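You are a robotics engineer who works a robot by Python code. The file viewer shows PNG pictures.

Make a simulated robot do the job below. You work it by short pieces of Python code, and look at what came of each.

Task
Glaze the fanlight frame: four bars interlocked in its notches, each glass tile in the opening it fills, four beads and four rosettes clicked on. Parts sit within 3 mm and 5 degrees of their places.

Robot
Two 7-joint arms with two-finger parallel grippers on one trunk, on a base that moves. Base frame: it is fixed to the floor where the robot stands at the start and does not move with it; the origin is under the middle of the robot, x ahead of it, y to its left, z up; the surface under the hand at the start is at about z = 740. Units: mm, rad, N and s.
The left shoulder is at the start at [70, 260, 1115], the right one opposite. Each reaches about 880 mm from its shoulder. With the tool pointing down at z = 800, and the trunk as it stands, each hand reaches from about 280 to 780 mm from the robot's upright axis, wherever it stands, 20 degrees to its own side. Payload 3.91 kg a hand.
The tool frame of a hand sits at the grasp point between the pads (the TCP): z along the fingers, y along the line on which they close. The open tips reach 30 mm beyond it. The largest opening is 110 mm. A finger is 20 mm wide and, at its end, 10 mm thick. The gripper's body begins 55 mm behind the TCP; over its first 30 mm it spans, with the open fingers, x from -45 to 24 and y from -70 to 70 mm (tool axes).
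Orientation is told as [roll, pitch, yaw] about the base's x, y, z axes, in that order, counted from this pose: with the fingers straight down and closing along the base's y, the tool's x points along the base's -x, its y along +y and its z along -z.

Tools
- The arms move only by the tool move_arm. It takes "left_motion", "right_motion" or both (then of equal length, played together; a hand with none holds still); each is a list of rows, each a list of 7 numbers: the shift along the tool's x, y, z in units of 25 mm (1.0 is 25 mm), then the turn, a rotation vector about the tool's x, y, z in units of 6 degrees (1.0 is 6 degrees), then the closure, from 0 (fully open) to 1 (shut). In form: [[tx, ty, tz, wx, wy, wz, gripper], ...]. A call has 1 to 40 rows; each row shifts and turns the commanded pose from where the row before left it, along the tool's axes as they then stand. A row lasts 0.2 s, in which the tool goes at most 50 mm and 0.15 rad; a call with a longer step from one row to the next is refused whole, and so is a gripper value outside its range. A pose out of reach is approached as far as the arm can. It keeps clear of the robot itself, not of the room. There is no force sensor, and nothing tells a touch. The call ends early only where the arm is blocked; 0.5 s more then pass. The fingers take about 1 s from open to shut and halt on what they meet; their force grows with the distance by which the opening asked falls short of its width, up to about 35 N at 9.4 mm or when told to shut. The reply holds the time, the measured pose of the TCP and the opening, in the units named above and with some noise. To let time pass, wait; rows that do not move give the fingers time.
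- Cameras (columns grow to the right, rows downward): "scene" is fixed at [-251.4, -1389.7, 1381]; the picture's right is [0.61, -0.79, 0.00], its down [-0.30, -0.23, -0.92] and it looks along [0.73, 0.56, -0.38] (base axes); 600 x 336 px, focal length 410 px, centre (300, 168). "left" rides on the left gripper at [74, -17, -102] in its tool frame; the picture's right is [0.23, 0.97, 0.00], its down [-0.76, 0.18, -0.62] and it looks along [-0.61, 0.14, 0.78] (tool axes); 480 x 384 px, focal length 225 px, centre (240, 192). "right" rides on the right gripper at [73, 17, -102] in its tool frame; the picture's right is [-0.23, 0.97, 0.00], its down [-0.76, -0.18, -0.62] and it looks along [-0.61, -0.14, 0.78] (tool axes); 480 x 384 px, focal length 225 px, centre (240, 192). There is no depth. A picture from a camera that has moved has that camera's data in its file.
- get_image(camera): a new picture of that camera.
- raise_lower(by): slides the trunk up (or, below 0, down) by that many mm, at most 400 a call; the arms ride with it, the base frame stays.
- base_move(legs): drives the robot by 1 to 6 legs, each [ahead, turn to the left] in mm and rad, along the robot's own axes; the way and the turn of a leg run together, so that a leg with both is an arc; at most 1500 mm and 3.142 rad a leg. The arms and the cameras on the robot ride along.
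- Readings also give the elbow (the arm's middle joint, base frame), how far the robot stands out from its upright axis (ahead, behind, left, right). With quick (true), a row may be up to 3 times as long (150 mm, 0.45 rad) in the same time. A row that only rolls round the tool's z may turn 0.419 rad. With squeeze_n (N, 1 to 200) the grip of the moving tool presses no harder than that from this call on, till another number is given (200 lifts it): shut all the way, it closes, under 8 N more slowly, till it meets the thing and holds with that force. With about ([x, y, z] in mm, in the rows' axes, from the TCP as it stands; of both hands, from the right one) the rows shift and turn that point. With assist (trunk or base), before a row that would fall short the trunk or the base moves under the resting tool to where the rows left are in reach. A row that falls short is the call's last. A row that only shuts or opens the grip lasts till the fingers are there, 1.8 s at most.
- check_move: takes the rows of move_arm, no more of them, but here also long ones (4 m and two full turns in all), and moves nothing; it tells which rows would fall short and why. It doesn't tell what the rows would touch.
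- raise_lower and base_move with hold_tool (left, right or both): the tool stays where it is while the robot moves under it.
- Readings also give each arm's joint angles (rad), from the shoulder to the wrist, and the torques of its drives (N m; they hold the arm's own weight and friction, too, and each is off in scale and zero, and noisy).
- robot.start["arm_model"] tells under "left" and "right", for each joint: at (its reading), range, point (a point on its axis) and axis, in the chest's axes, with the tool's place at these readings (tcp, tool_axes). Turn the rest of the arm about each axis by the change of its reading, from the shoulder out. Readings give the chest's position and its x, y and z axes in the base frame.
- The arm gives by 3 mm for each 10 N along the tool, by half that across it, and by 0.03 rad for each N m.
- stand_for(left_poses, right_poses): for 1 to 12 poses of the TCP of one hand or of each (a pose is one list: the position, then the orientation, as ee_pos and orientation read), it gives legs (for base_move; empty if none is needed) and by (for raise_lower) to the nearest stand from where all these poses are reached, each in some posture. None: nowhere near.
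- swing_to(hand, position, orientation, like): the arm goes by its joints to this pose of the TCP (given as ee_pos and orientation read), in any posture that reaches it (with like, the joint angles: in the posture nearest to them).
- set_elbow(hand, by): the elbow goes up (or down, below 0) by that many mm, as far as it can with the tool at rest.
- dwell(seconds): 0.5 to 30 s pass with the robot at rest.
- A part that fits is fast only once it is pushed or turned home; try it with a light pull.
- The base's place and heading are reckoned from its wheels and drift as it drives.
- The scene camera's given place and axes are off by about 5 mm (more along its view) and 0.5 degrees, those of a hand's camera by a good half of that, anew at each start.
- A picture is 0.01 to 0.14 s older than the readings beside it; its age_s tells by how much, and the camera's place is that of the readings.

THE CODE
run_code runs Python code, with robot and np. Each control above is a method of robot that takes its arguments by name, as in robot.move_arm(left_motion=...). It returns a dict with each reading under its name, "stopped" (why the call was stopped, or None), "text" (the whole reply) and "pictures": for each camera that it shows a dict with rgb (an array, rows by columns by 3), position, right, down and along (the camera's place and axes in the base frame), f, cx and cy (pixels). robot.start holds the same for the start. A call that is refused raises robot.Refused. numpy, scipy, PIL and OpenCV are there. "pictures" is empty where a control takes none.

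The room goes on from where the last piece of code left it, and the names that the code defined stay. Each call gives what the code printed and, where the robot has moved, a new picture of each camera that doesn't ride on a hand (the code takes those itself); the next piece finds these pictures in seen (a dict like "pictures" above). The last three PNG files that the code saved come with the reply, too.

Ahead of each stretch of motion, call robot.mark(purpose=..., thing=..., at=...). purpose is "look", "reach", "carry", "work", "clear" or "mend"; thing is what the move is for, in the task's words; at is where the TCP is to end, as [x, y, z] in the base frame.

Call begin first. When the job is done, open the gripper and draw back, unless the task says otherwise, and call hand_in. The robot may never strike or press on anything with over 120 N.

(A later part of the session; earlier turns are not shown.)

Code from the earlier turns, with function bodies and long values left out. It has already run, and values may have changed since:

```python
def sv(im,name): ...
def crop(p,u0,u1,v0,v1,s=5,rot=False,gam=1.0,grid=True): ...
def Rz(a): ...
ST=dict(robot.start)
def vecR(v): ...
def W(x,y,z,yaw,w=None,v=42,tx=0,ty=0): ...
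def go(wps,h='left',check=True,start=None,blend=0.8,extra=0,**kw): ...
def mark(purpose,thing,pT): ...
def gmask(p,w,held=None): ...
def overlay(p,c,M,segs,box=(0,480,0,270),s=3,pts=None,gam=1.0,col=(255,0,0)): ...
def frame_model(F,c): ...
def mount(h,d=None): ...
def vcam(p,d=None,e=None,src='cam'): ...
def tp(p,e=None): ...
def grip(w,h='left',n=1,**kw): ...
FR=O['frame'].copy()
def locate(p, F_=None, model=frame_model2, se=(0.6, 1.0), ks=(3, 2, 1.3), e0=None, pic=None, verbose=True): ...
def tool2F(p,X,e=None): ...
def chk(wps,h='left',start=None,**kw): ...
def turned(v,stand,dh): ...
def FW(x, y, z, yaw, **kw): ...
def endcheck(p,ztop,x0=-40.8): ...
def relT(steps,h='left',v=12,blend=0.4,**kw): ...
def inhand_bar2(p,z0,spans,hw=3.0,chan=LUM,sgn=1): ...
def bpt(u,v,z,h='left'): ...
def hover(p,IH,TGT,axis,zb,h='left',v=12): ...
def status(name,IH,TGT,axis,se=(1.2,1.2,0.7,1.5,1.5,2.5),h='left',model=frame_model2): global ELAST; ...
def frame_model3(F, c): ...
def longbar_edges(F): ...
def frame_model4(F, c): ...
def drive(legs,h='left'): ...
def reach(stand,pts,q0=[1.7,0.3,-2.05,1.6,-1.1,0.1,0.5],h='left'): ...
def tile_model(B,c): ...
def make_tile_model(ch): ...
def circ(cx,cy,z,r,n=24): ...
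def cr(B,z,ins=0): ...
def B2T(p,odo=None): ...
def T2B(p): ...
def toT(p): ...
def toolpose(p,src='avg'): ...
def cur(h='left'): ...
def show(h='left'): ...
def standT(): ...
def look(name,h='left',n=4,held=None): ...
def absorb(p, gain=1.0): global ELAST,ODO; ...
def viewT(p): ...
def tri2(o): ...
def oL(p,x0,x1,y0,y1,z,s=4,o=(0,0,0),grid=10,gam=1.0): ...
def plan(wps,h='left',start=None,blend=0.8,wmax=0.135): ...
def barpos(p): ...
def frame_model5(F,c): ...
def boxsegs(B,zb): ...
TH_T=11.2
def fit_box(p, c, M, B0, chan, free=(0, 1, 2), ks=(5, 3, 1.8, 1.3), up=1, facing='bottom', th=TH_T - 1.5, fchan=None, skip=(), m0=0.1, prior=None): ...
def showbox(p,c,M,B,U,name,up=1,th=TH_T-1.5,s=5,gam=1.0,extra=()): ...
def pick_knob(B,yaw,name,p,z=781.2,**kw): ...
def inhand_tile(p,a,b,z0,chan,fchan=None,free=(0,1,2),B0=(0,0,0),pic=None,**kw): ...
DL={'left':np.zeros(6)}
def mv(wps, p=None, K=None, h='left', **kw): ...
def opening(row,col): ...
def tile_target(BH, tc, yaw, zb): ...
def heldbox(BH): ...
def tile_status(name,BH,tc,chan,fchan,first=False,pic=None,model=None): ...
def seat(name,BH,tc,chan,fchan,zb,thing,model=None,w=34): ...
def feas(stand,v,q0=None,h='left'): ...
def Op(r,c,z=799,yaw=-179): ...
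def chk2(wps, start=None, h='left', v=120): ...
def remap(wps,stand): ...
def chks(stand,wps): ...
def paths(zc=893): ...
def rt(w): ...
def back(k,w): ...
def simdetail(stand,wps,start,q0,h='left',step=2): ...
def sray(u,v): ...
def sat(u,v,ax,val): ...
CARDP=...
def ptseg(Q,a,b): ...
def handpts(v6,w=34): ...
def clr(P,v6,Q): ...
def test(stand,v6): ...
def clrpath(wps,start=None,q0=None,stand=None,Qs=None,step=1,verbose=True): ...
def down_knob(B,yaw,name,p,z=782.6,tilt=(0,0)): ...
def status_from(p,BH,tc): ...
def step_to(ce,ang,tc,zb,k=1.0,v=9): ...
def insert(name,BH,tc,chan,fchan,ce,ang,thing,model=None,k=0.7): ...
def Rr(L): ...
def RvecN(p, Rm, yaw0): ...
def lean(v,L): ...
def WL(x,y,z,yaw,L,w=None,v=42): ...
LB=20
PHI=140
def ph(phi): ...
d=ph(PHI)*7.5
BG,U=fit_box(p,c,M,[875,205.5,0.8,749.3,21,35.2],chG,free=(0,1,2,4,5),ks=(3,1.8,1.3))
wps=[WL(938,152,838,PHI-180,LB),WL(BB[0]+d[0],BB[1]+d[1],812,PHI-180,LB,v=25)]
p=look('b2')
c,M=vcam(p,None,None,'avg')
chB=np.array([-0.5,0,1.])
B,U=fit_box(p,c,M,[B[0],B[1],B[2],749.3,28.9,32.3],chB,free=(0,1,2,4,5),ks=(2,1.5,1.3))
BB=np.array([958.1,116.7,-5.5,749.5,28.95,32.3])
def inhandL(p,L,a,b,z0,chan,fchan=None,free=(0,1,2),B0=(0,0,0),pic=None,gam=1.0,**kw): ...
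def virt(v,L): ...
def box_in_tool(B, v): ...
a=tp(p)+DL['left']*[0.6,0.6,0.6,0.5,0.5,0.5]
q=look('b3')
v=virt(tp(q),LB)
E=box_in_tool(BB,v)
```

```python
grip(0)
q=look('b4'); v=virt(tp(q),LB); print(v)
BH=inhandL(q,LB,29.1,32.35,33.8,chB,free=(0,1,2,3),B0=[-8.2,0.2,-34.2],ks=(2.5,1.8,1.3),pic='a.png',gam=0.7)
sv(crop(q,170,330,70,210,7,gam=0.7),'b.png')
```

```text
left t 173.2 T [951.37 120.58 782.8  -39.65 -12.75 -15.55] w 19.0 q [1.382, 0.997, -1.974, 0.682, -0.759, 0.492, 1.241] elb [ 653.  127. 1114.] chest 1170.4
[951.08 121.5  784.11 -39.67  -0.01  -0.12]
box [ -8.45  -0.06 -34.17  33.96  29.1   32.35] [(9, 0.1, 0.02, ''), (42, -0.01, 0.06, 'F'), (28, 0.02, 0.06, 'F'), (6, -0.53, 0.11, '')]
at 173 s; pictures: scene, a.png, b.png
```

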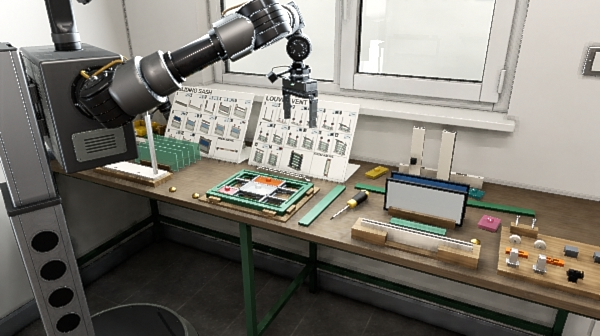

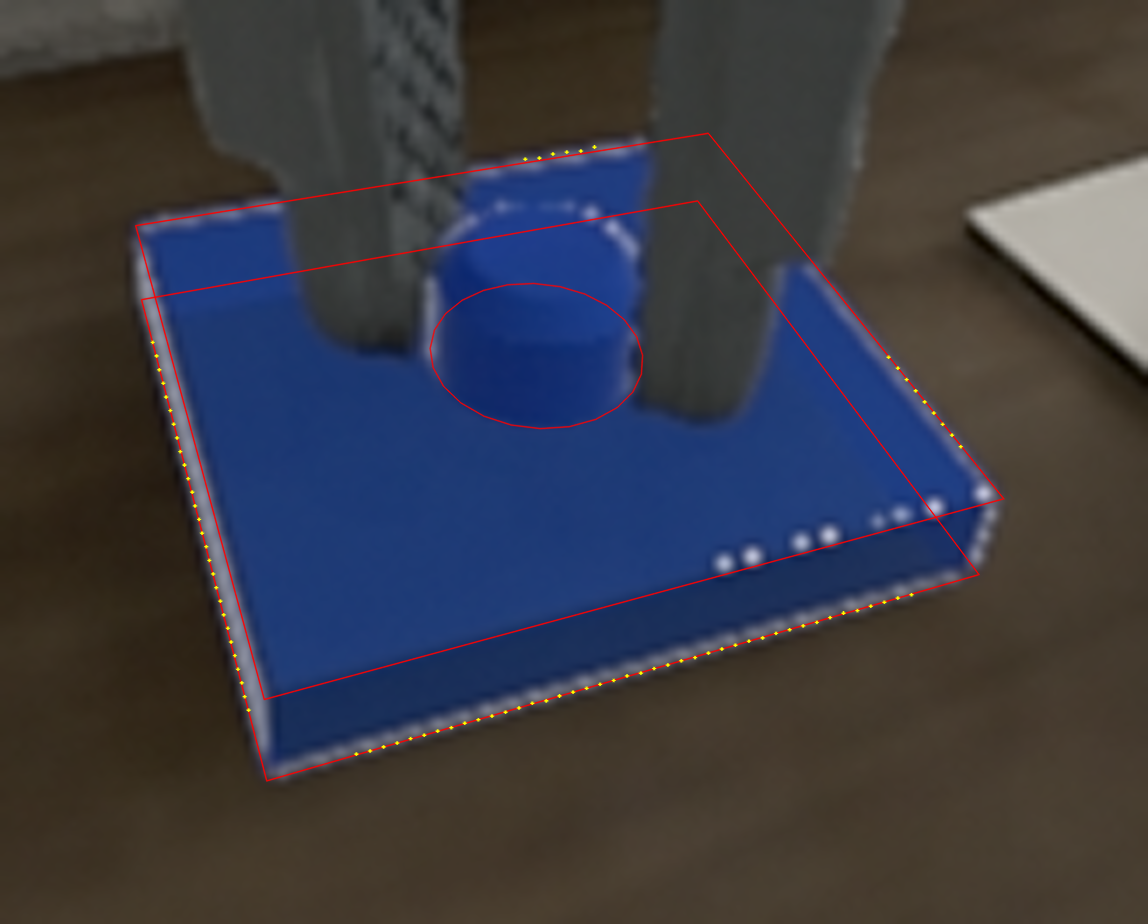

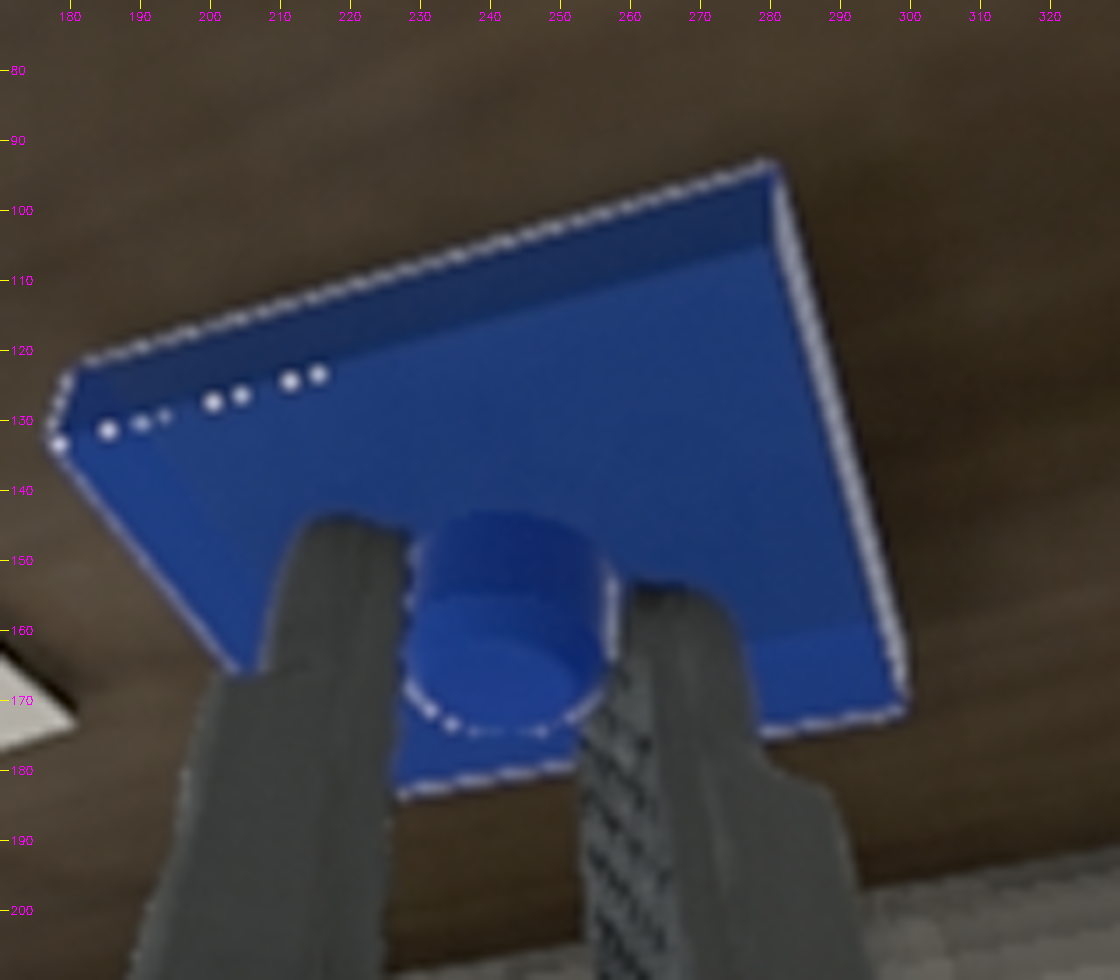

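```python
LEAN=LB
def heldbox(BH): return [np.vstack([cr(BH,BH[3]),cr(BH,BH[3]+TH_T)])@Rr(LEAN)]
def status_from(p,BH,tc,name=''):
    Cn=tool2F(p,cr(BH,BH[3]+TH_T)@Rr(LEAN)); ce=Cn.mean(0); d=Cn[3]-Cn[0]; ang=(np.rad2deg(np.arctan2(d[1],d[0]))+45)%90-45
    print(name,'off',ce[:2]-tc,'ang %.2f'%ang,'corner z',Cn[:,2],'w',ST['left_width']); return ce,ang,Cn
def tile_status(name,BH,tc,chan,fchan,first=False,pic=None,model=None):
    p=look(name,held=heldbox(BH)); model=frame_model5 if model is None else model
    if first: locate(p,se=(6,6,0.6,1,1,10),ks=(9,6,3),model=frame_model); locate(p,se=(6,6,0.9,1.2,1.2,10),ks=(2.5,1.5),e0=p['e'],model=model,pic=pic)
    else: locate(p,se=(1.5,1.5,0.9,1.5,1.5,2.5),ks=(2.5,1.5),model=model,pic=pic)
    return (p,*status_from(p,BH,tc,name))
def rel(steps,h='left',v=12,blend=0.4,**kw):
    a=virt(cur(h),LEAN); a[4:]=0 if np.abs(a[4:]).max()<3 else a[4:]; wps=[]
    for s in steps:
        s=list(s)+[0]*(6-len(s)); dxy=Rz(np.deg2rad(FR[2]))@[s[0],s[1],0]
        wps.append(dict(v6=lean(a+np.array([dxy[0],dxy[1],s[2],s[3],s[4],s[5]]),LEAN),w=None,v=v))
    return go(wps,h,check=False,start=lean(a,LEAN),blend=blend,**kw)
tc=opening('mid','left'); t=tile_target(BH,tc,-90,778); print(t)
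a=cur(); DL['left']=np.array([0.8,0.5,0.7,-0.2,0,0.]); y0=virt(a,LB)[3]
wps=[WL(a[0],a[1],a[2]+30,y0,LB,v=20),WL(935,152,848,y0,LB,v=35),WL(875,168,872,-46,LB),WL(790,75,895,-70,LB),WL(755,-60,897,-95,LB),WL(720,-230,897,-112,LB),WL(630,-420,865,-121,LB),WL(t[0],t[1],842,t[3],LB),WL(*t,LB,v=20)]
print(chk(wps)); o=clrpath(wps)
rows,S=plan(wps)
for s,x in list(zip(S,o))[::2]:
    vv=virt(s[:6],LB); Cn=s[:3]+np.vstack([cr(BH,BH[3]),cr(BH,BH[3]+TH_T)])@vecR(vv).T
    print(np.round(vv).astype(int).tolist(),np.round(x[1],2).tolist(),np.round(clr(x[2],s[:6],CARDP)).astype(int).tolist(),round(np.linalg.norm(Cn[:,None]-CARDP[None],axis=2).min()))
```

```text
[ 575.35 -506.46  823.16 -123.4 ]
(26, 'every row is in reach')
bad [] maxq2 1.47 margin [1.28, 0.5, 0.71, 0.59, 0.22, 1.59, 1.65] wall 133
   {'post': [55, 134, 158, 159, 146], 'card': [237, 71, 57, 54, 37], 'sill': [295, 111, 89, 80, 79]} end q [1.51, 0.1, -1.84, 1.58, -0.96, 0.02, 1.32] P [[675, -210, 1139], [624, -430, 1075], [611, -452, 1002]]
[951, 121, 783, -40, 0, 0] [1.32, 1.01, -1.8, 0.67, -0.86, 0.42, 1.14] [246, 71, 57, 57, 52] 125
[951, 121, 799, -40, 0, 0] [1.35, 1.03, -1.75, 0.68, -0.93, 0.38, 1.1] [252, 79, 60, 54, 46] 116
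[932, 148, 844, -40, 0, 0] [1.44, 1.16, -1.71, 0.82, -1.04, 0.32, 1.05] [295, 132, 99, 71, 43] 92
[867, 156, 874, -49, 0, 0] [1.4, 1.38, -1.53, 1.19, -1.16, 0.21, 0.99] [369, 194, 146, 92, 71] 70
[814, 101, 889, -63, 0, 0] [1.32, 1.46, -1.39, 1.52, -1.22, 0.17, 0.97] [396, 204, 147, 83, 60] 14
[779, 32, 896, -78, 0, 0] [1.41, 1.43, -1.46, 1.74, -1.25, 0.17, 0.96] [385, 200, 143, 88, 67] 21
[758, -48, 897, -93, 0, 0] [1.58, 1.3, -1.67, 1.85, -1.21, 0.18, 0.96] [347, 195, 144, 102, 78] 44
[740, -131, 897, -102, 0, 0] [1.66, 1.12, -1.78, 1.92, -1.14, 0.17, 1.04] [303, 201, 153, 117, 92] 69
[723, -214, 897, -110, 0, 0] [1.69, 0.91, -1.84, 1.91, -1.07, 0.17, 1.1] [264, 207, 165, 130, 107] 86
[691, -291, 887, -115, 0, 0] [1.67, 0.72, -1.85, 1.91, -1.02, 0.13, 1.2] [245, 223, 184, 153, 129] 112
[655, -367, 874, -118, 0, 0] [1.64, 0.51, -1.85, 1.86, -0.98, 0.09, 1.29] [237, 242, 207, 177, 150] 140
[617, -441, 859, -122, 0, 0] [1.6, 0.3, -1.85, 1.75, -0.96, 0.07, 1.34] [240, 257, 232, 203, 172] 170
[578, -502, 838, -123, 0, 0] [1.55, 0.11, -1.84, 1.62, -0.96, 0.04, 1.35] [249, 266, 254, 228, 193] 202
[575, -506, 823, -123, 0, 0] [1.51, 0.1, -1.84, 1.58, -0.96, 0.02, 1.32] [245, 262, 249, 222, 187] 201
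at 173 s; pictures: scene
```

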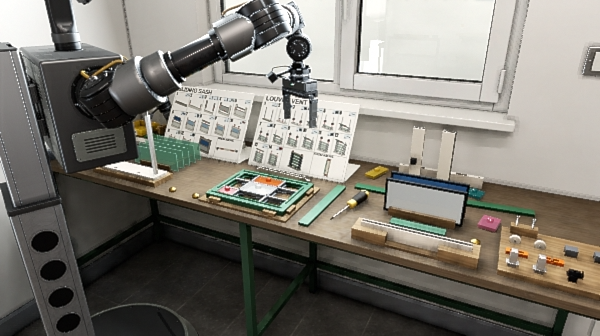

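```python
CARDF=np.array([[776+168*t+dd*0.04,55-dd,738+266*t] for t in np.linspace(0,1,40) for dd in np.arange(0,400,10)])
def tileclr(wps,BH,o=None,every=2):
    rows,S=plan(wps); Xr=heldbox(BH)[0]; out=[]
    for i,s in enumerate(S):
        Cn=s[:3]+Xr@vecR(s).T; cc=np.linalg.norm(Cn[:,None]-CARDF[None],axis=2).min()
        over=(Cn[:,1].min()<45)&(Cn[:,1].max()>-245)&(Cn[:,0].max()>575)&(Cn[:,0].min()<790)
        out.append((cc,Cn[:,2].min()-825 if over else 99))
    out=np.array(out); print('held part: card',round(out[:,0].min()),'over panes',round(out[:,1].min()))
wps=[WL(a[0],a[1],a[2]+30,y0,LB,v=20),WL(935,152,848,y0,LB,v=35),WL(870,175,875,-50,16),WL(785,115,897,-72,8),WL(742,0,902,-95,6),WL(715,-230,900,-112,14),WL(630,-420,865,-121,LB),WL(t[0],t[1],842,t[3],LB),WL(*t,LB,v=20)]
print(chk(wps)); o=clrpath(wps); tileclr(wps,BH)
```

```text
(27, 'every row is in reach')
bad [] maxq2 1.43 margin [1.14, 0.5, 0.6, 0.53, 0.04, 1.59, 1.65] wall 143
   {'post': [54, 134, 157, 156, 142], 'card': [239, 71, 57, 54, 37], 'sill': [296, 111, 89, 80, 79]} end q [1.51, 0.1, -1.84, 1.58, -0.96, 0.02, 1.32] P [[675, -210, 1139], [624, -430, 1075], [611, -452, 1002]]
held part: card 37 over panes 18
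at 173 s; pictures: scene
```

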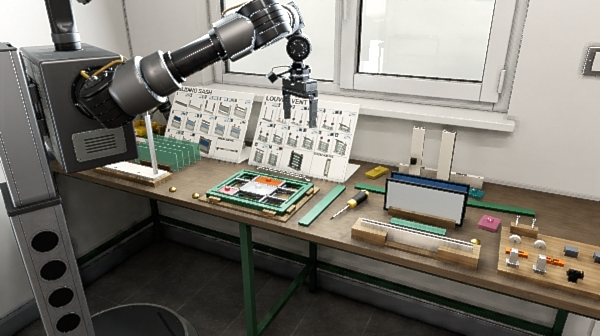

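```python
mark('carry','blue glass tile',tile_target(BH,tc,-90,754.7))
mv(wps,extra=1)
p,ce,ang,Cn=tile_status('b5',BH,tc,chB,None,first=True,pic='a.png')
BH2=inhandL(p,LB,29.1,32.35,BH[3],chB,free=(0,1,2,3),B0=BH[:3],ks=(2.5,1.8,1.3),pic='b.png')
```

```text
rows 28 err [-0.46, -1.31, -0.66, 0.24, 0.14, 0.2]
left t 179.1 T [ 574.89 -507.77  822.5  -123.15  -16.56   11.21] w 18.8 q [1.524, 0.082, -1.874, 1.56, -0.925, 0.049, 1.328] elb [ 668. -214. 1145.] chest 1172.9
locate e [-0.74  1.95 -0.64 -1.62 -1.1   1.85] sd [0.13 0.06 0.09 0.62 0.88 0.84] n 385 med|r| 0.14
locate e [-0.7   1.89 -0.7  -1.55 -1.08  0.8 ] sd [0.07 0.06 0.08 0.55 0.66 0.6 ] n 574 med|r| 0.19
b5 off [-0.94  0.85] ang 0.21 corner z [777.68 777.41 777.53 777.81] w 18.8
box [ -9.04   0.11 -34.18  34.54  29.1   32.35] [(8, 0.31, 0.56, ''), (40, -0.07, 0.24, 'F'), (24, 0.05, 0.15, 'F'), (4, -0.81, 0.34, '')]
at 179 s; pictures: scene, a.png, b.png
```

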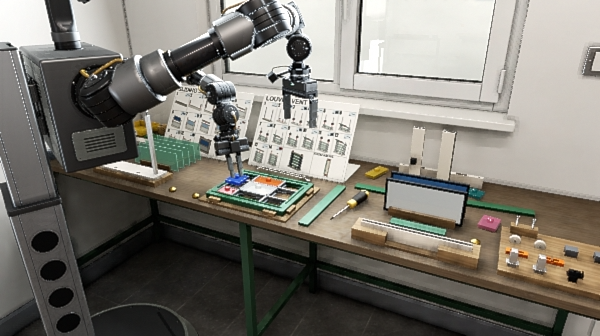

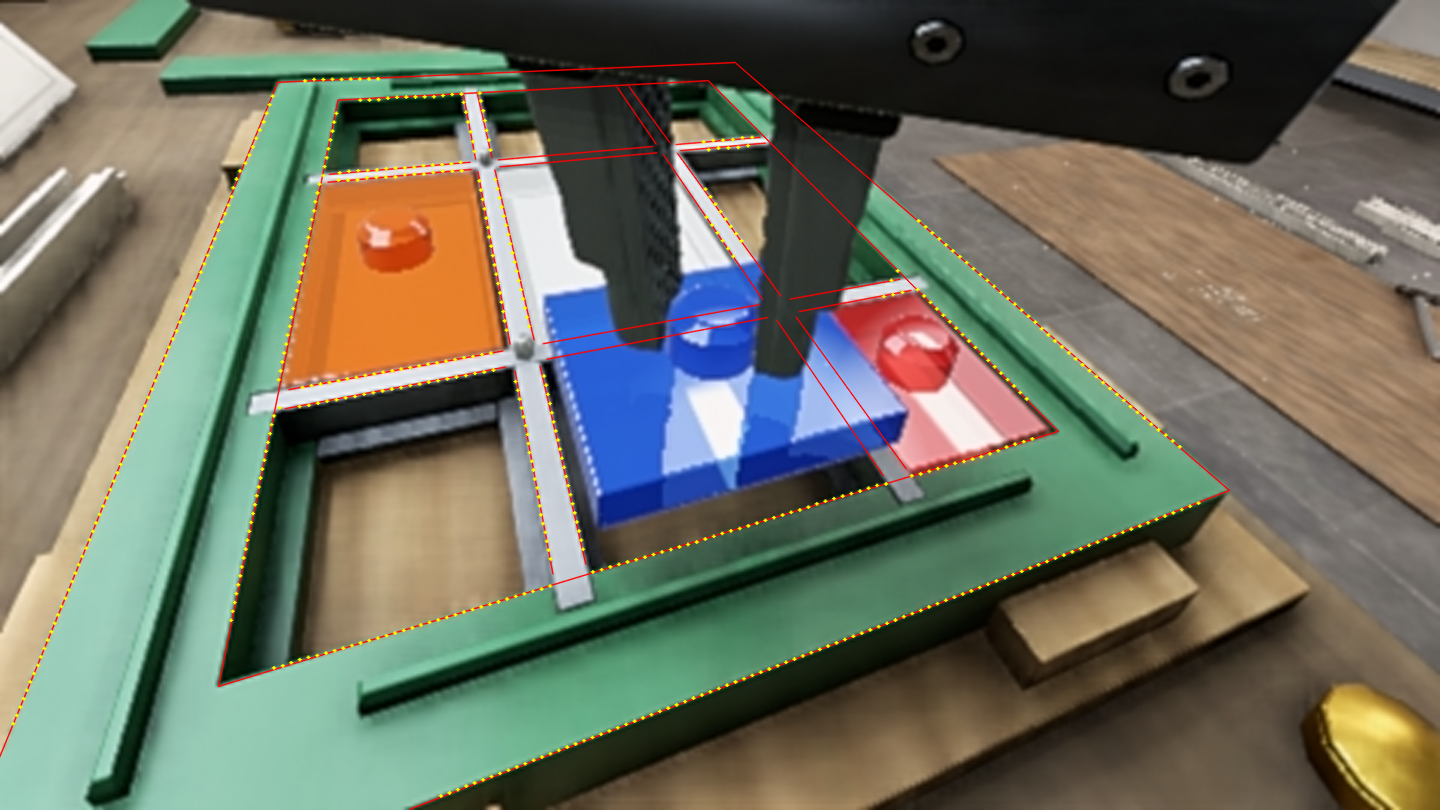

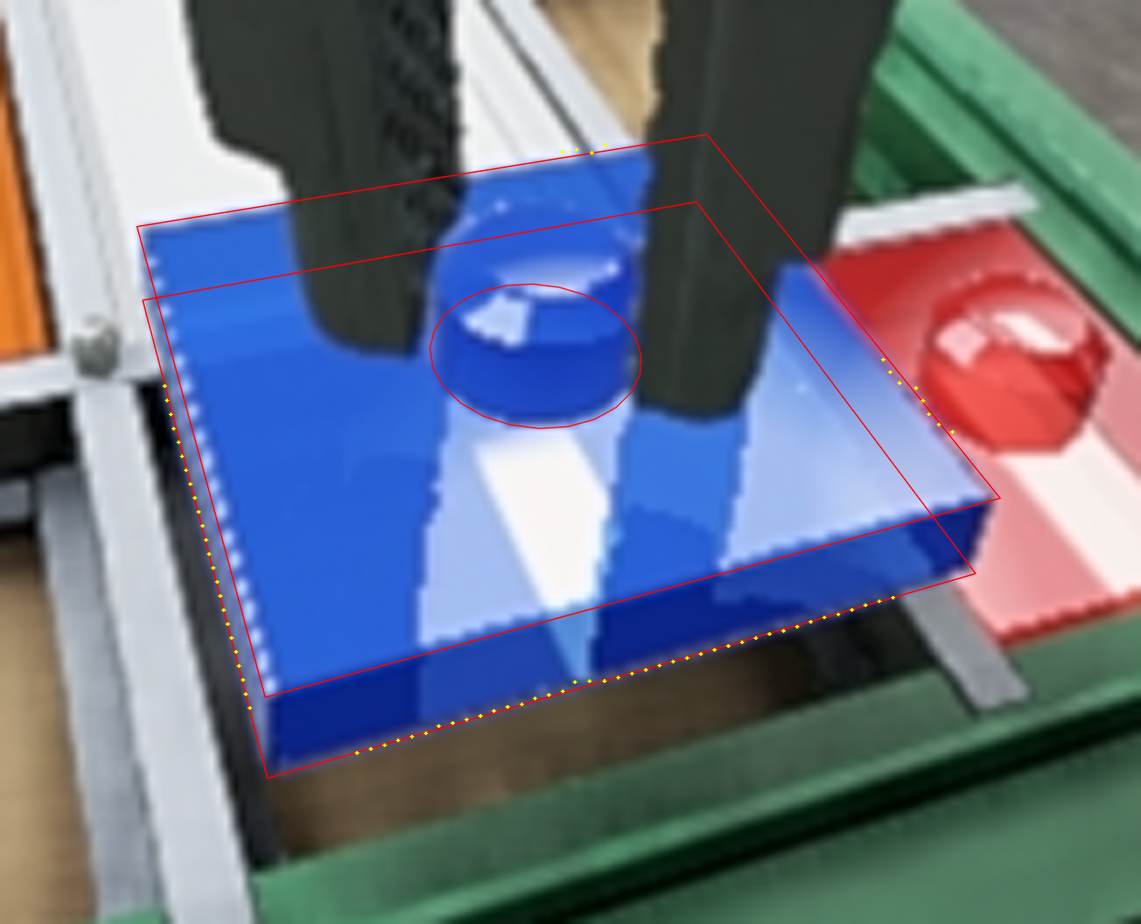

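```python
BH=(BH*0.6+BH2*0.4); ce,ang,Cn=status_from(p,BH,tc); absorb(p)
step_to(ce,ang,tc,769.5,k=0.8,v=8)
p,ce,ang,Cn=tile_status('b6',BH,tc,chB,None,pic='a.png')
c,M=mount('left'); c,M=Rr(LEAN)@c,Rr(LEAN)@M
sv(overlay(p,c,M,boxsegs(BH,BH[3]+9.7),box=(150,330,60,210),s=6),'b.png')
```

```text
off [-1.02  0.62] ang 0.21 corner z [777.45 777.18 777.3  777.57] w 18.8
rows 3 err [0.84, 0.14, 0.67, -0.25, 0.3, 0.44]
left t 179.8 T [ 575.86 -506.22  815.3  -123.59  -16.41   11.43] w 18.8 q [1.513, 0.079, -1.881, 1.543, -0.918, 0.052, 1.306] elb [ 667. -210. 1144.] chest 1172.9
locate e [-0.27  0.15 -0.2  -1.87 -2.5   0.37] sd [0.09 0.06 0.08 0.64 0.74 0.62] n 512 med|r| 0.17
b6 off [0.45 0.54] ang -0.27 corner z [770.73 770.48 770.64 770.9 ] w 18.8
at 180 s; pictures: scene, a.png, b.png
```

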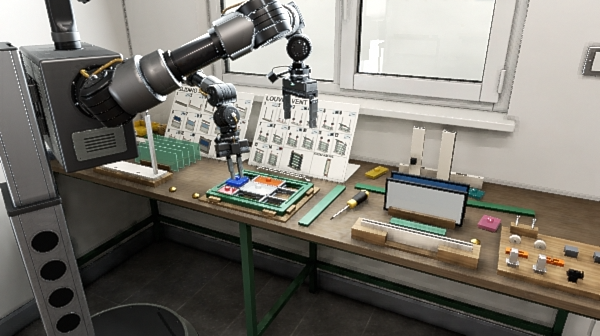

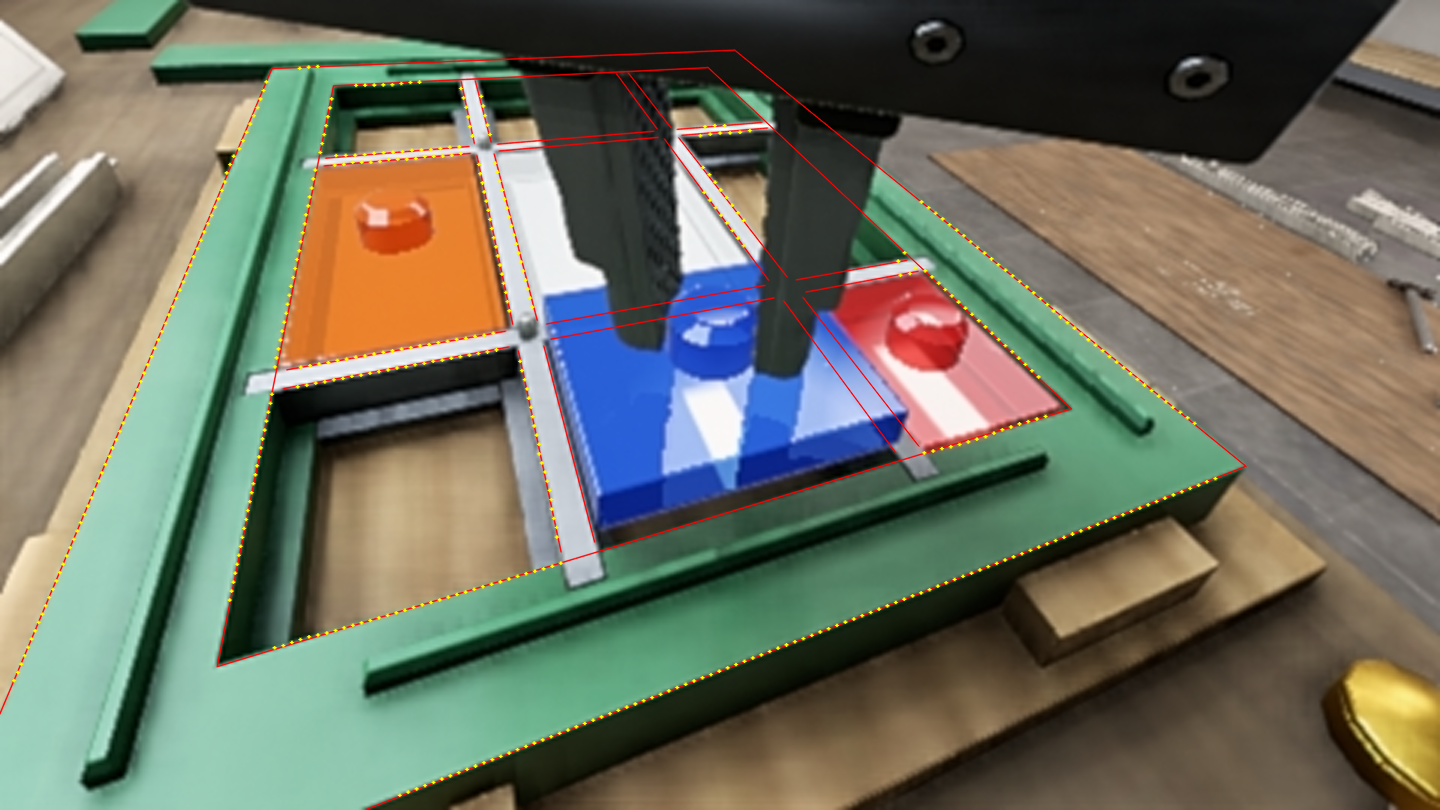

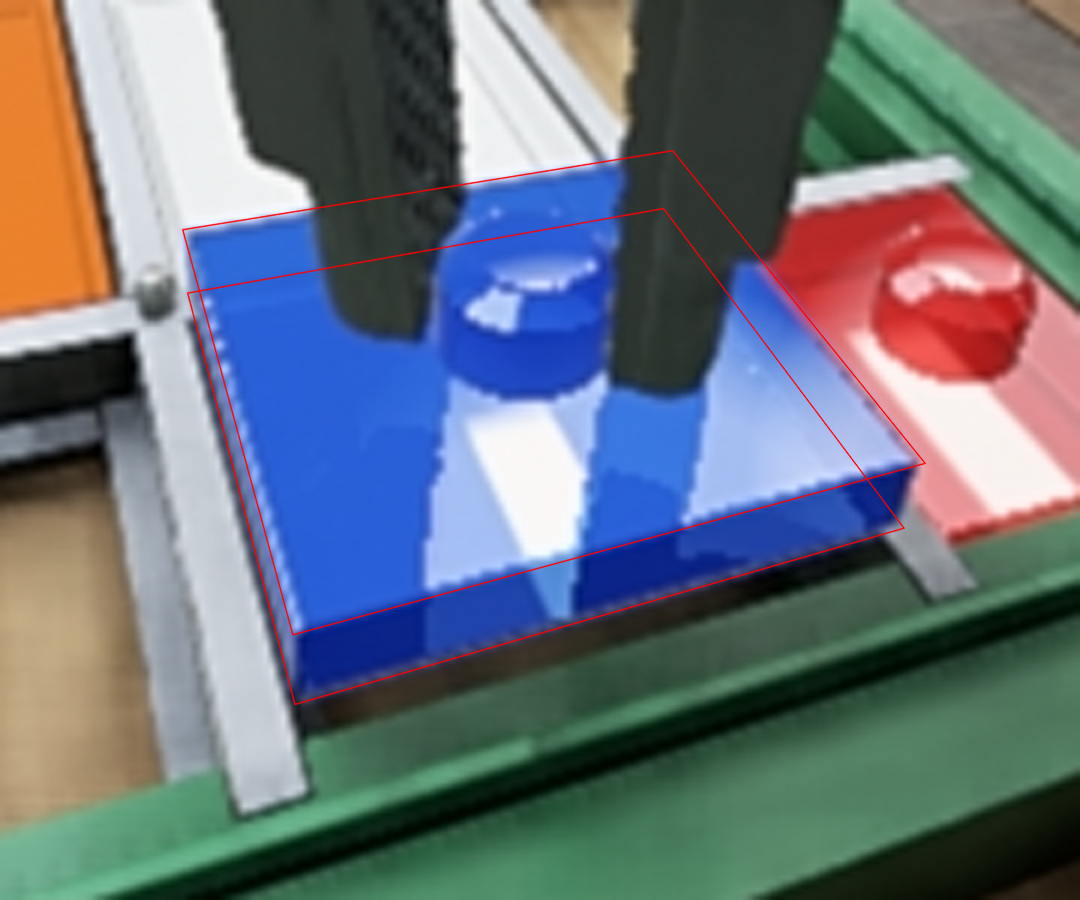

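```python
insert('b7',BH,tc,chB,None,ce,ang,'blue glass tile')
```

```text
rows 3 err [-0.83, -0.2, 0.89, -0.11, 0.27, 0.4]
left t 180.5 T [ 574.72 -506.81  808.   -123.59  -16.41   11.43] w 18.8 q [1.499, 0.075, -1.888, 1.529, -0.911, 0.045, 1.293] elb [ 666. -214. 1137.] chest 1172.9
locate e [ 0.49  0.28 -0.64 -0.49 -2.57 -0.41] sd [0.08 0.06 0.07 0.74 0.73 0.64] n 498 med|r| 0.18
b7 off [0.43 0.53] ang -0.26 corner z [762.95 762.69 762.93 763.2 ] w 18.8
rows 4 err [0.59, -0.63, 1.94, 0.11, -0.01, 0.29]
left t 181.4 T [ 575.3  -507.44  800.3  -123.56  -16.66   11.38] w 18.8 q [1.484, 0.073, -1.895, 1.515, -0.901, 0.037, 1.279] elb [ 664. -213. 1130.] chest 1173.0
locate e [ 0.69  0.38 -0.69 -0.07 -4.63 -0.21] sd [0.07 0.06 0.06 0.71 0.66 0.63] n 506 med|r| 0.17
b7s off [ 0.63 -0.07] ang -0.20 corner z [755.09 755.03 755.07 755.13] w 18.8
[ 576.13 -506.33  800.47 -123.59  -16.62   11.12]
left t 182.0 T [ 577.44 -505.52  800.3  -123.55  -16.72   11.28] w 33.8 q [1.484, 0.075, -1.895, 1.522, -0.899, 0.03, 1.281] elb [ 668. -213. 1131.] chest 1173.0
seated True
at 182 s; pictures: scene, a.png, b.png
```

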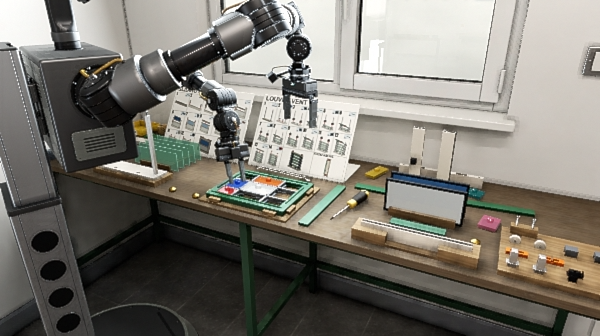

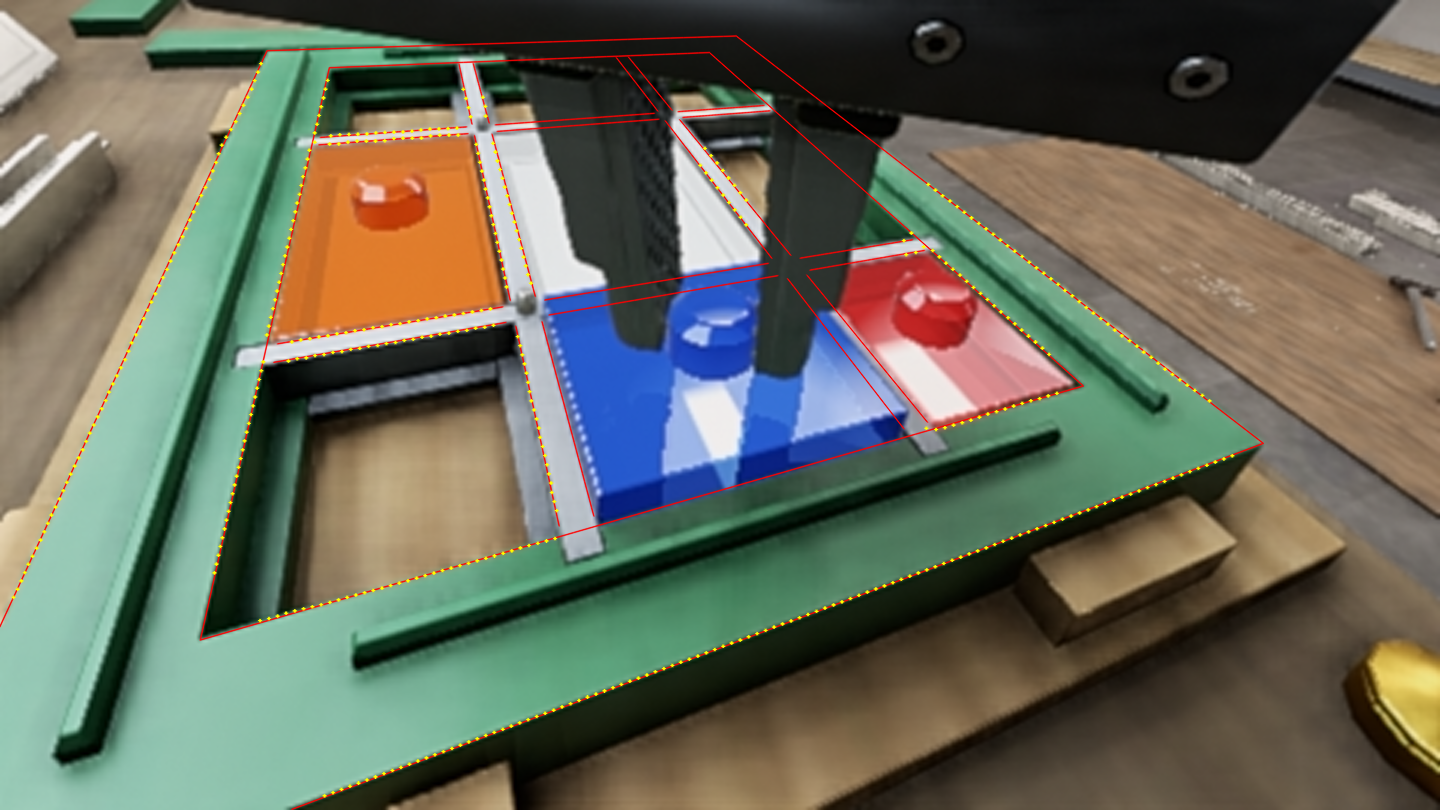

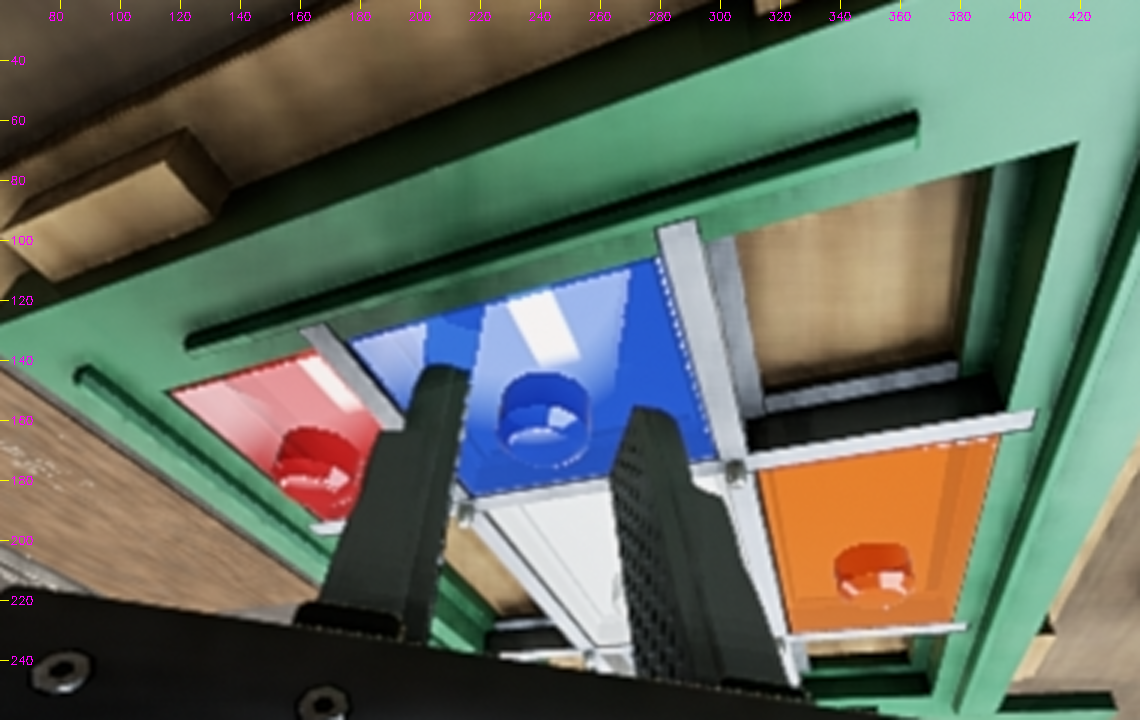

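```python
LEAN=0
a=cur(); av=virt(a,LB); DL['left']=np.array([0,0,-0.6,0,0,0.])
wps=[WL(a[0],a[1],a[2]+28,av[3],LB,v=22),WL(650,-370,875,-130,10),W(738,-130,890,-145),W(768,80,890,-163),W(835,190,860,-175),W(BG[0],BG[1],835,BG[2]-180),W(BG[0],BG[1],812,BG[2]-180,v=22)]
full=wps+[W(BG[0],BG[1],781,BG[2]-180)]
print(chk(full)); o=clrpath(full)
```

```text
(25, 'every row is in reach')
bad [] maxq2 1.33 margin [1.08, 0.49, 0.44, 0.55, 0.04, 1.54, 1.61] wall 162
   {'post': [66, 135, 152, 148, 121], 'card': [236, 95, 93, 83, 54], 'sill': [297, 129, 127, 144, 126]} end q [1.42, 1.02, -2.1, 0.63, -1.08, 0.46, -1.36] P [[653, 133, 1124], [869, 171, 1040], [875, 205, 971]]
at 182 s; pictures: scene
```

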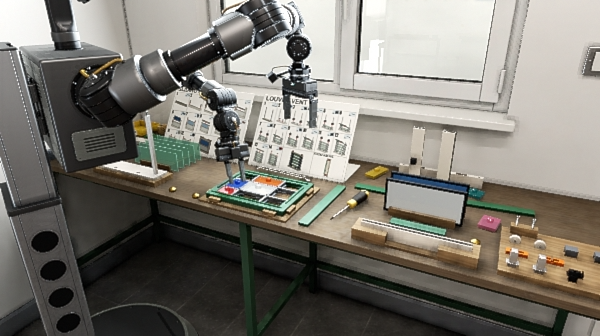

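```python
mark('reach','green glass tile',[BG[0],BG[1],782])
mv(wps,extra=1)
p=look('g2'); c,M=vcam(p,None,None,'avg'); print(tp(p),DL)
chG=np.array([-0.7,1,0.])
B,U=fit_box(p,c,M,[BG[0],BG[1],BG[2],749.3,21.05,35.3],chG,free=(0,1,2,3),ks=(4,2.5,1.8,1.3)); showbox(p,c,M,B,U,'a.png',extra=circ(B[0],B[1],B[3],10)+circ(B[0],B[1],B[3]+11,7.5),gam=0.7)
```

```text
rows 25 err [-4.19, -1.04, -0.6, 0.35, 0.18, -0.11]
left t 187.4 T [ 870.77  204.4   811.4  -178.06    0.18   -0.11] w 33.8 q [1.555, 1.054, -2.185, 0.738, -1.11, 0.442, -1.318] elb [ 643.  148. 1152.] chest 1171.7
[ 870.33  205.35  812.07 -178.05    0.2    -0.08] {'left': array([ 2.93,  0.73,  0.42, -0.25, -0.12,  0.08])}
box [871.78 205.36   1.54 749.98  21.05  35.3 ] [None, (38, 0.0, 0.05, 'F'), None, (18, -0.0, 0.08, '')]
at 187 s; pictures: scene, a.png
```

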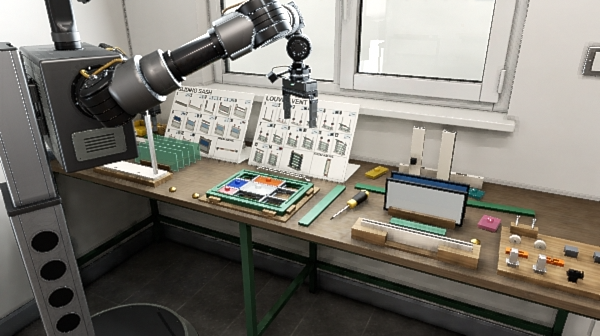

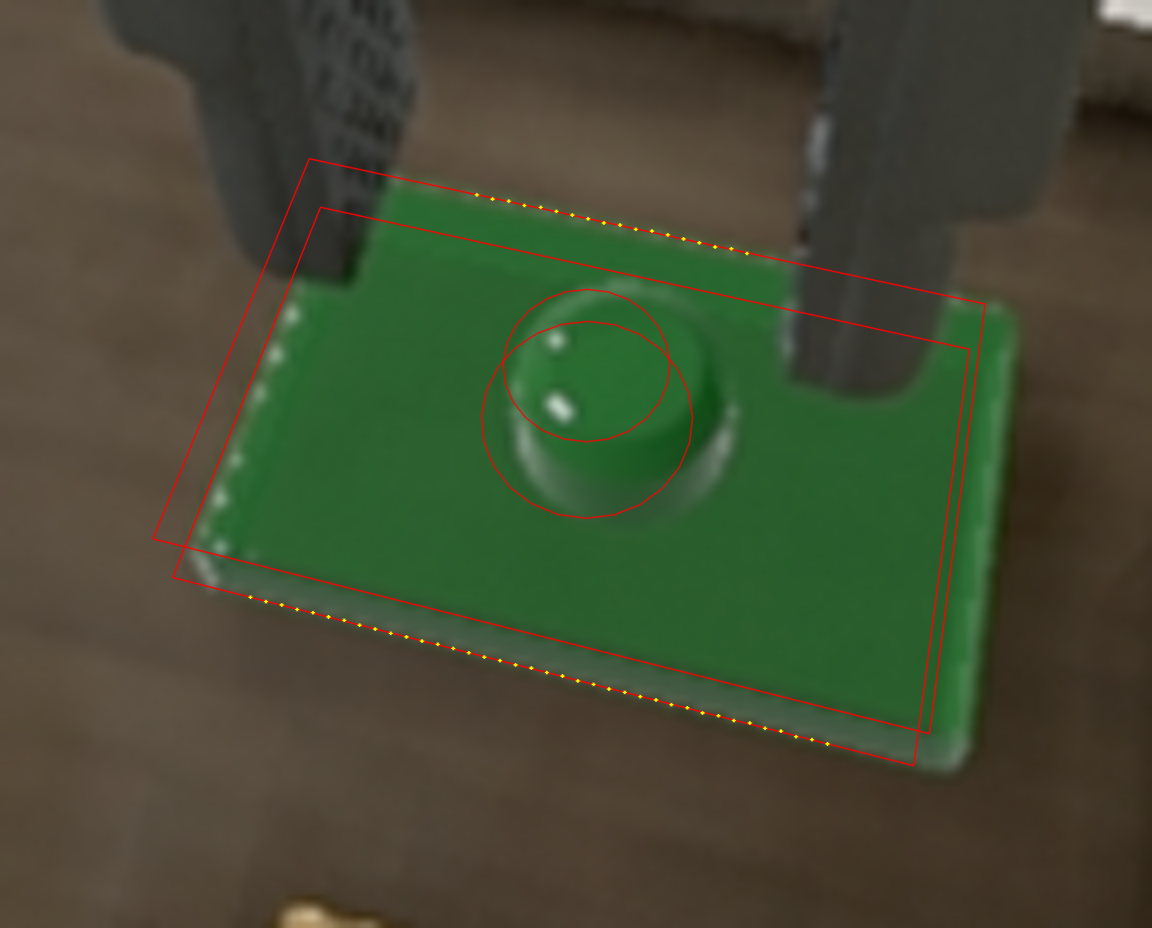

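```python
B,U=fit_box(p,c,M,[871.8,208.7,1.55,749.6,21.05,35.3],chG,free=(0,1,2,3),ks=(2.5,1.8,1.3)); showbox(p,c,M,B,U,'a.png',extra=circ(B[0],B[1],B[3],10)+circ(B[0],B[1],B[3]+11,7.5),gam=0.7)
```

```text
box [871.47 208.78   1.52 749.36  21.05  35.3 ] [(10, -0.13, 0.07, ''), (38, 0.04, 0.04, 'F'), (17, -0.05, 0.05, ''), (18, 0.14, 0.08, '')]
at 187 s; pictures: a.png
```

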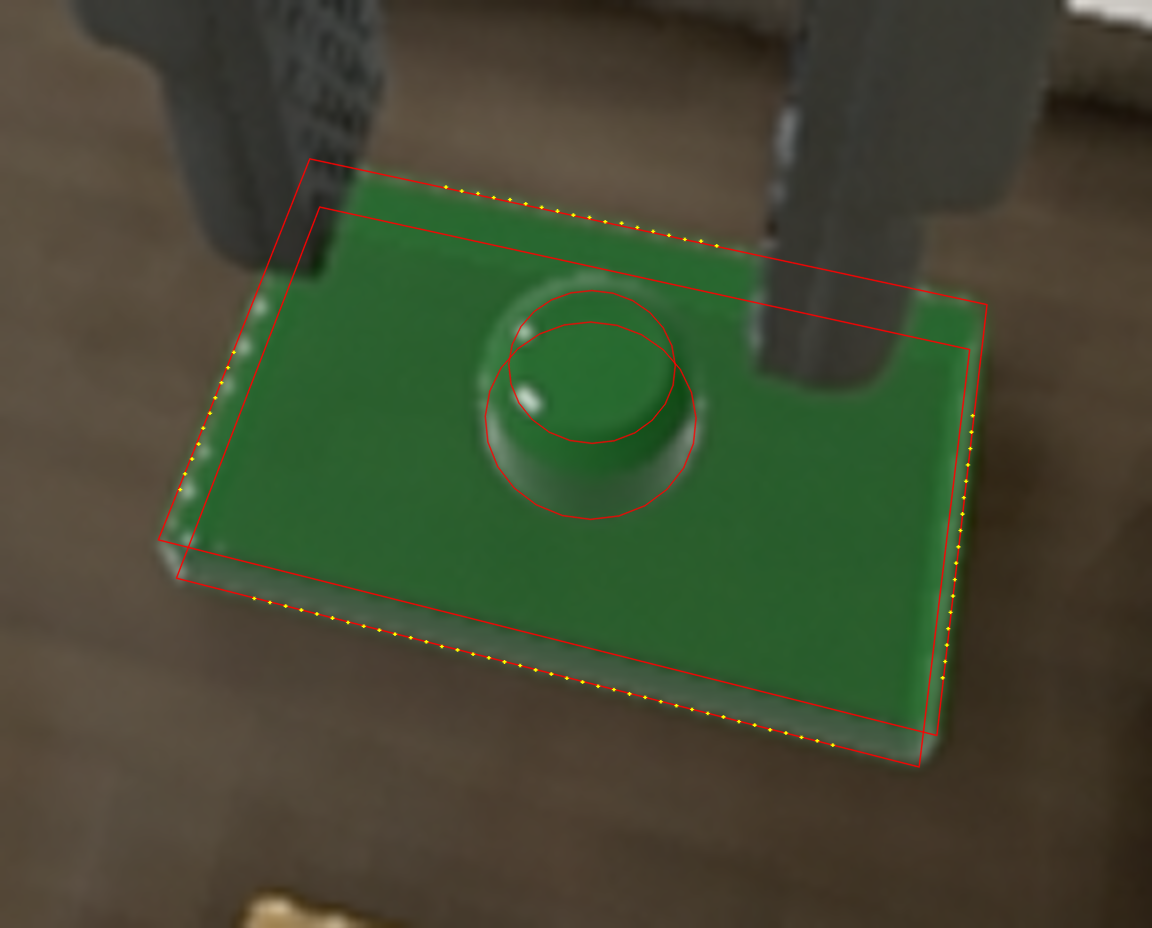

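```python
def grab(B,p,name,chan,fchan,thing,yaw=None,kd=0.5,z0=32.9):
    yaw=B[2]-180 if yaw is None else yaw; L=LEAN; dd=ph(yaw+180)*7.5*(L/20); zt=B[3]+z0+(1.0 if L else 0)
    mark('reach',thing,[B[0]+dd[0],B[1]+dd[1],zt])
    a=tp(p)+DL['left']*kd
    go([WL(B[0]+dd[0],B[1]+dd[1],zt+15,yaw,L,v=16),WL(B[0]+dd[0],B[1]+dd[1],zt,yaw,L,v=11)],start=a,blend=0.5,check=False,extra=1)
    q=look(name+'d'); E=box_in_tool(B,virt(tp(q),L)); print('expect',E)
    H=inhandL(q,L,B[4],B[5],E[3],chan,fchan,free=(0,1,2),B0=E[:3],ks=(2.5,1.8,1.3),pic='a.png',gam=0.8)
    if abs(H[0]+7.5*L/20)>3 or abs(H[1])>3 or E[3]>z0+2.2+(1 if L else 0): print('not closed'); return None,q
    grip(0); q=look(name+'g')
    H=inhandL(q,L,B[4],B[5],E[3],chan,fchan,free=(0,1,2,3),B0=[H[0],0.15,H[2]],ks=(2.5,1.8,1.3),pic='a.png',gam=0.8)
    return H,q
BG=B.copy()
BH,q=grab(BG,p,'g3',chG,None,'green glass tile')
```

```text
rows 5 err [0.05, 1.28, 0.24, 0.07, 0.17, -0.05]
left t 188.6 T [ 871.52  210.06  782.5  -178.41    0.17   -0.05] w 33.8 q [1.45, 1.012, -2.19, 0.646, -1.031, 0.508, -1.319] elb [ 648.  133. 1128.] chest 1171.8
expect [ 0.23  2.22  0.06 33.79 21.05 35.3 ]
box [ 0.1   1.93 -0.03 33.79 21.05 35.3 ] [(7, -0.2, 0.05, ''), (43, -0.07, 0.06, 'F'), (7, -0.27, 0.11, ''), (19, -0.55, 0.08, '')]
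left t 189.3 T [ 870.82  210.61  780.9  -178.41    0.17    0.  ] w 18.8 q [1.452, 1.016, -2.187, 0.653, -1.033, 0.503, -1.318] elb [ 650.  134. 1132.] chest 1171.7
box [ 0.51  0.42  0.01 33.24 21.05 35.3 ] [(23, 0.02, 0.05, ''), (43, -0.02, 0.06, 'F'), (11, 0.09, 0.12, ''), (6, -0.42, 0.07, '')]
at 189 s; pictures: scene, a.png
```

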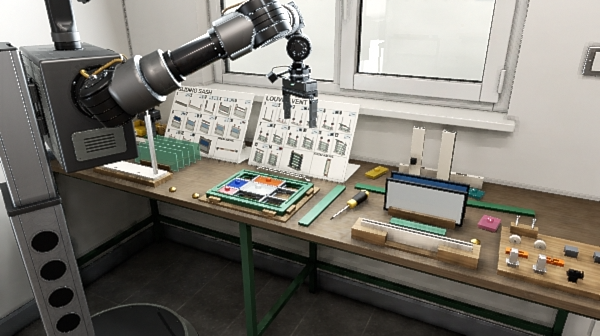

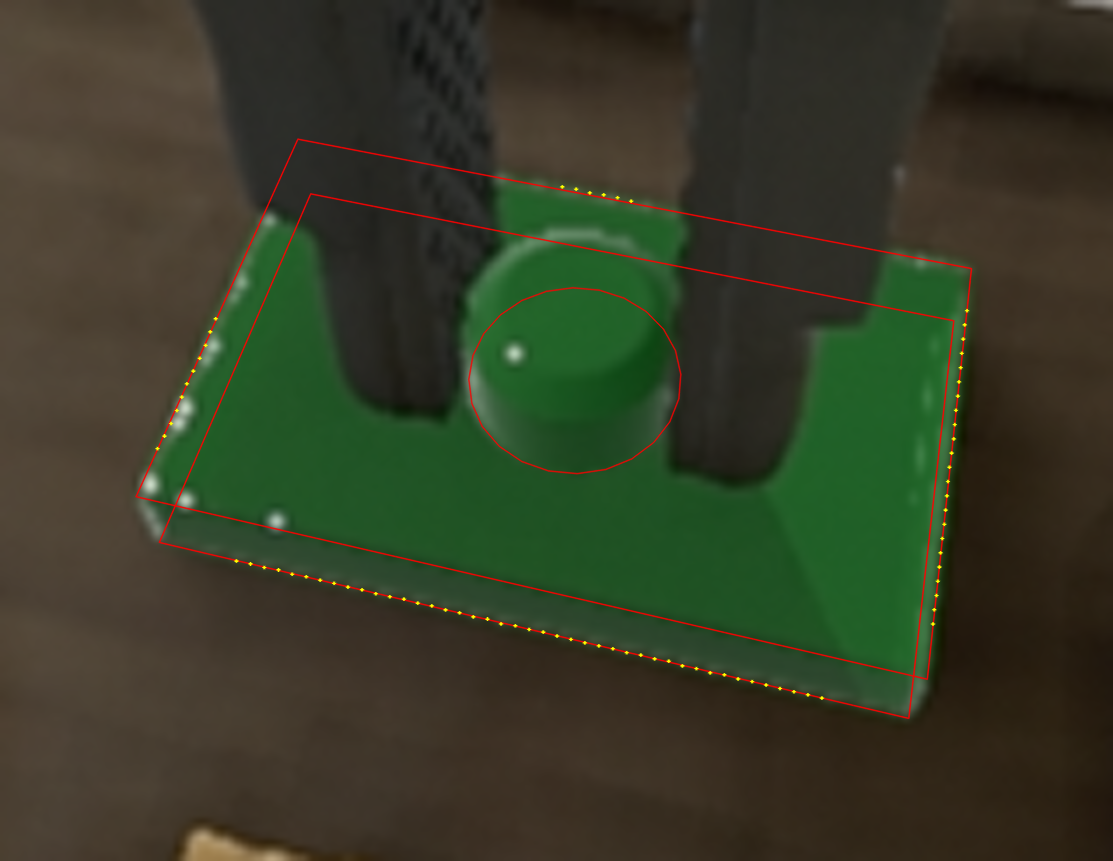

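```python
tc=opening('near','right'); t=tile_target(BH,tc,-180,793); print(t)
pre,_=turned(np.r_[t,0,0],standT(),24); print(pre)
a=cur(); DL['left']=np.array([1.5,0,0,0,0,0.])
wps=[W(a[0],a[1],a[2]+35,a[3],v=22),W(835,195,865,-174),W(768,90,893,-165),W(738,-40,898,-160),W(715,-240,895,-157),W(*(pre[:4]+[15,70,18,0])),W(*pre[:4])]
print(chk(wps)); o=clrpath(wps); tileclr(wps,BH)
print(test((*standT()[:2],np.rad2deg(standT()[2])-24,1172),np.r_[t[:2],798,t[3],0,0])[:2])
```

```text
[ 511.68 -695.46  837.44 -179.21]
[ 656.56 -513.27  837.44 -155.21    0.      0.  ]
(23, 'every row is in reach')
bad [] maxq2 1.35 margin [1.06, 0.23, 0.44, 0.51, 0.01, 1.56, 1.61] wall 158
   {'post': [65, 145, 166, 162, 137], 'card': [259, 101, 99, 89, 58], 'sill': [324, 135, 133, 150, 130]} end q [1.66, -0.17, -2.08, 1.16, -1.11, 0.29, 0.66] P [[625, -292, 1191], [635, -508, 1102], [657, -513, 1027]]
held part: card 36 over panes 18
(True, array([ 1.56, -0.18, -2.06,  1.07, -1.13,  0.22,  0.59]))
at 189 s; pictures: scene
```

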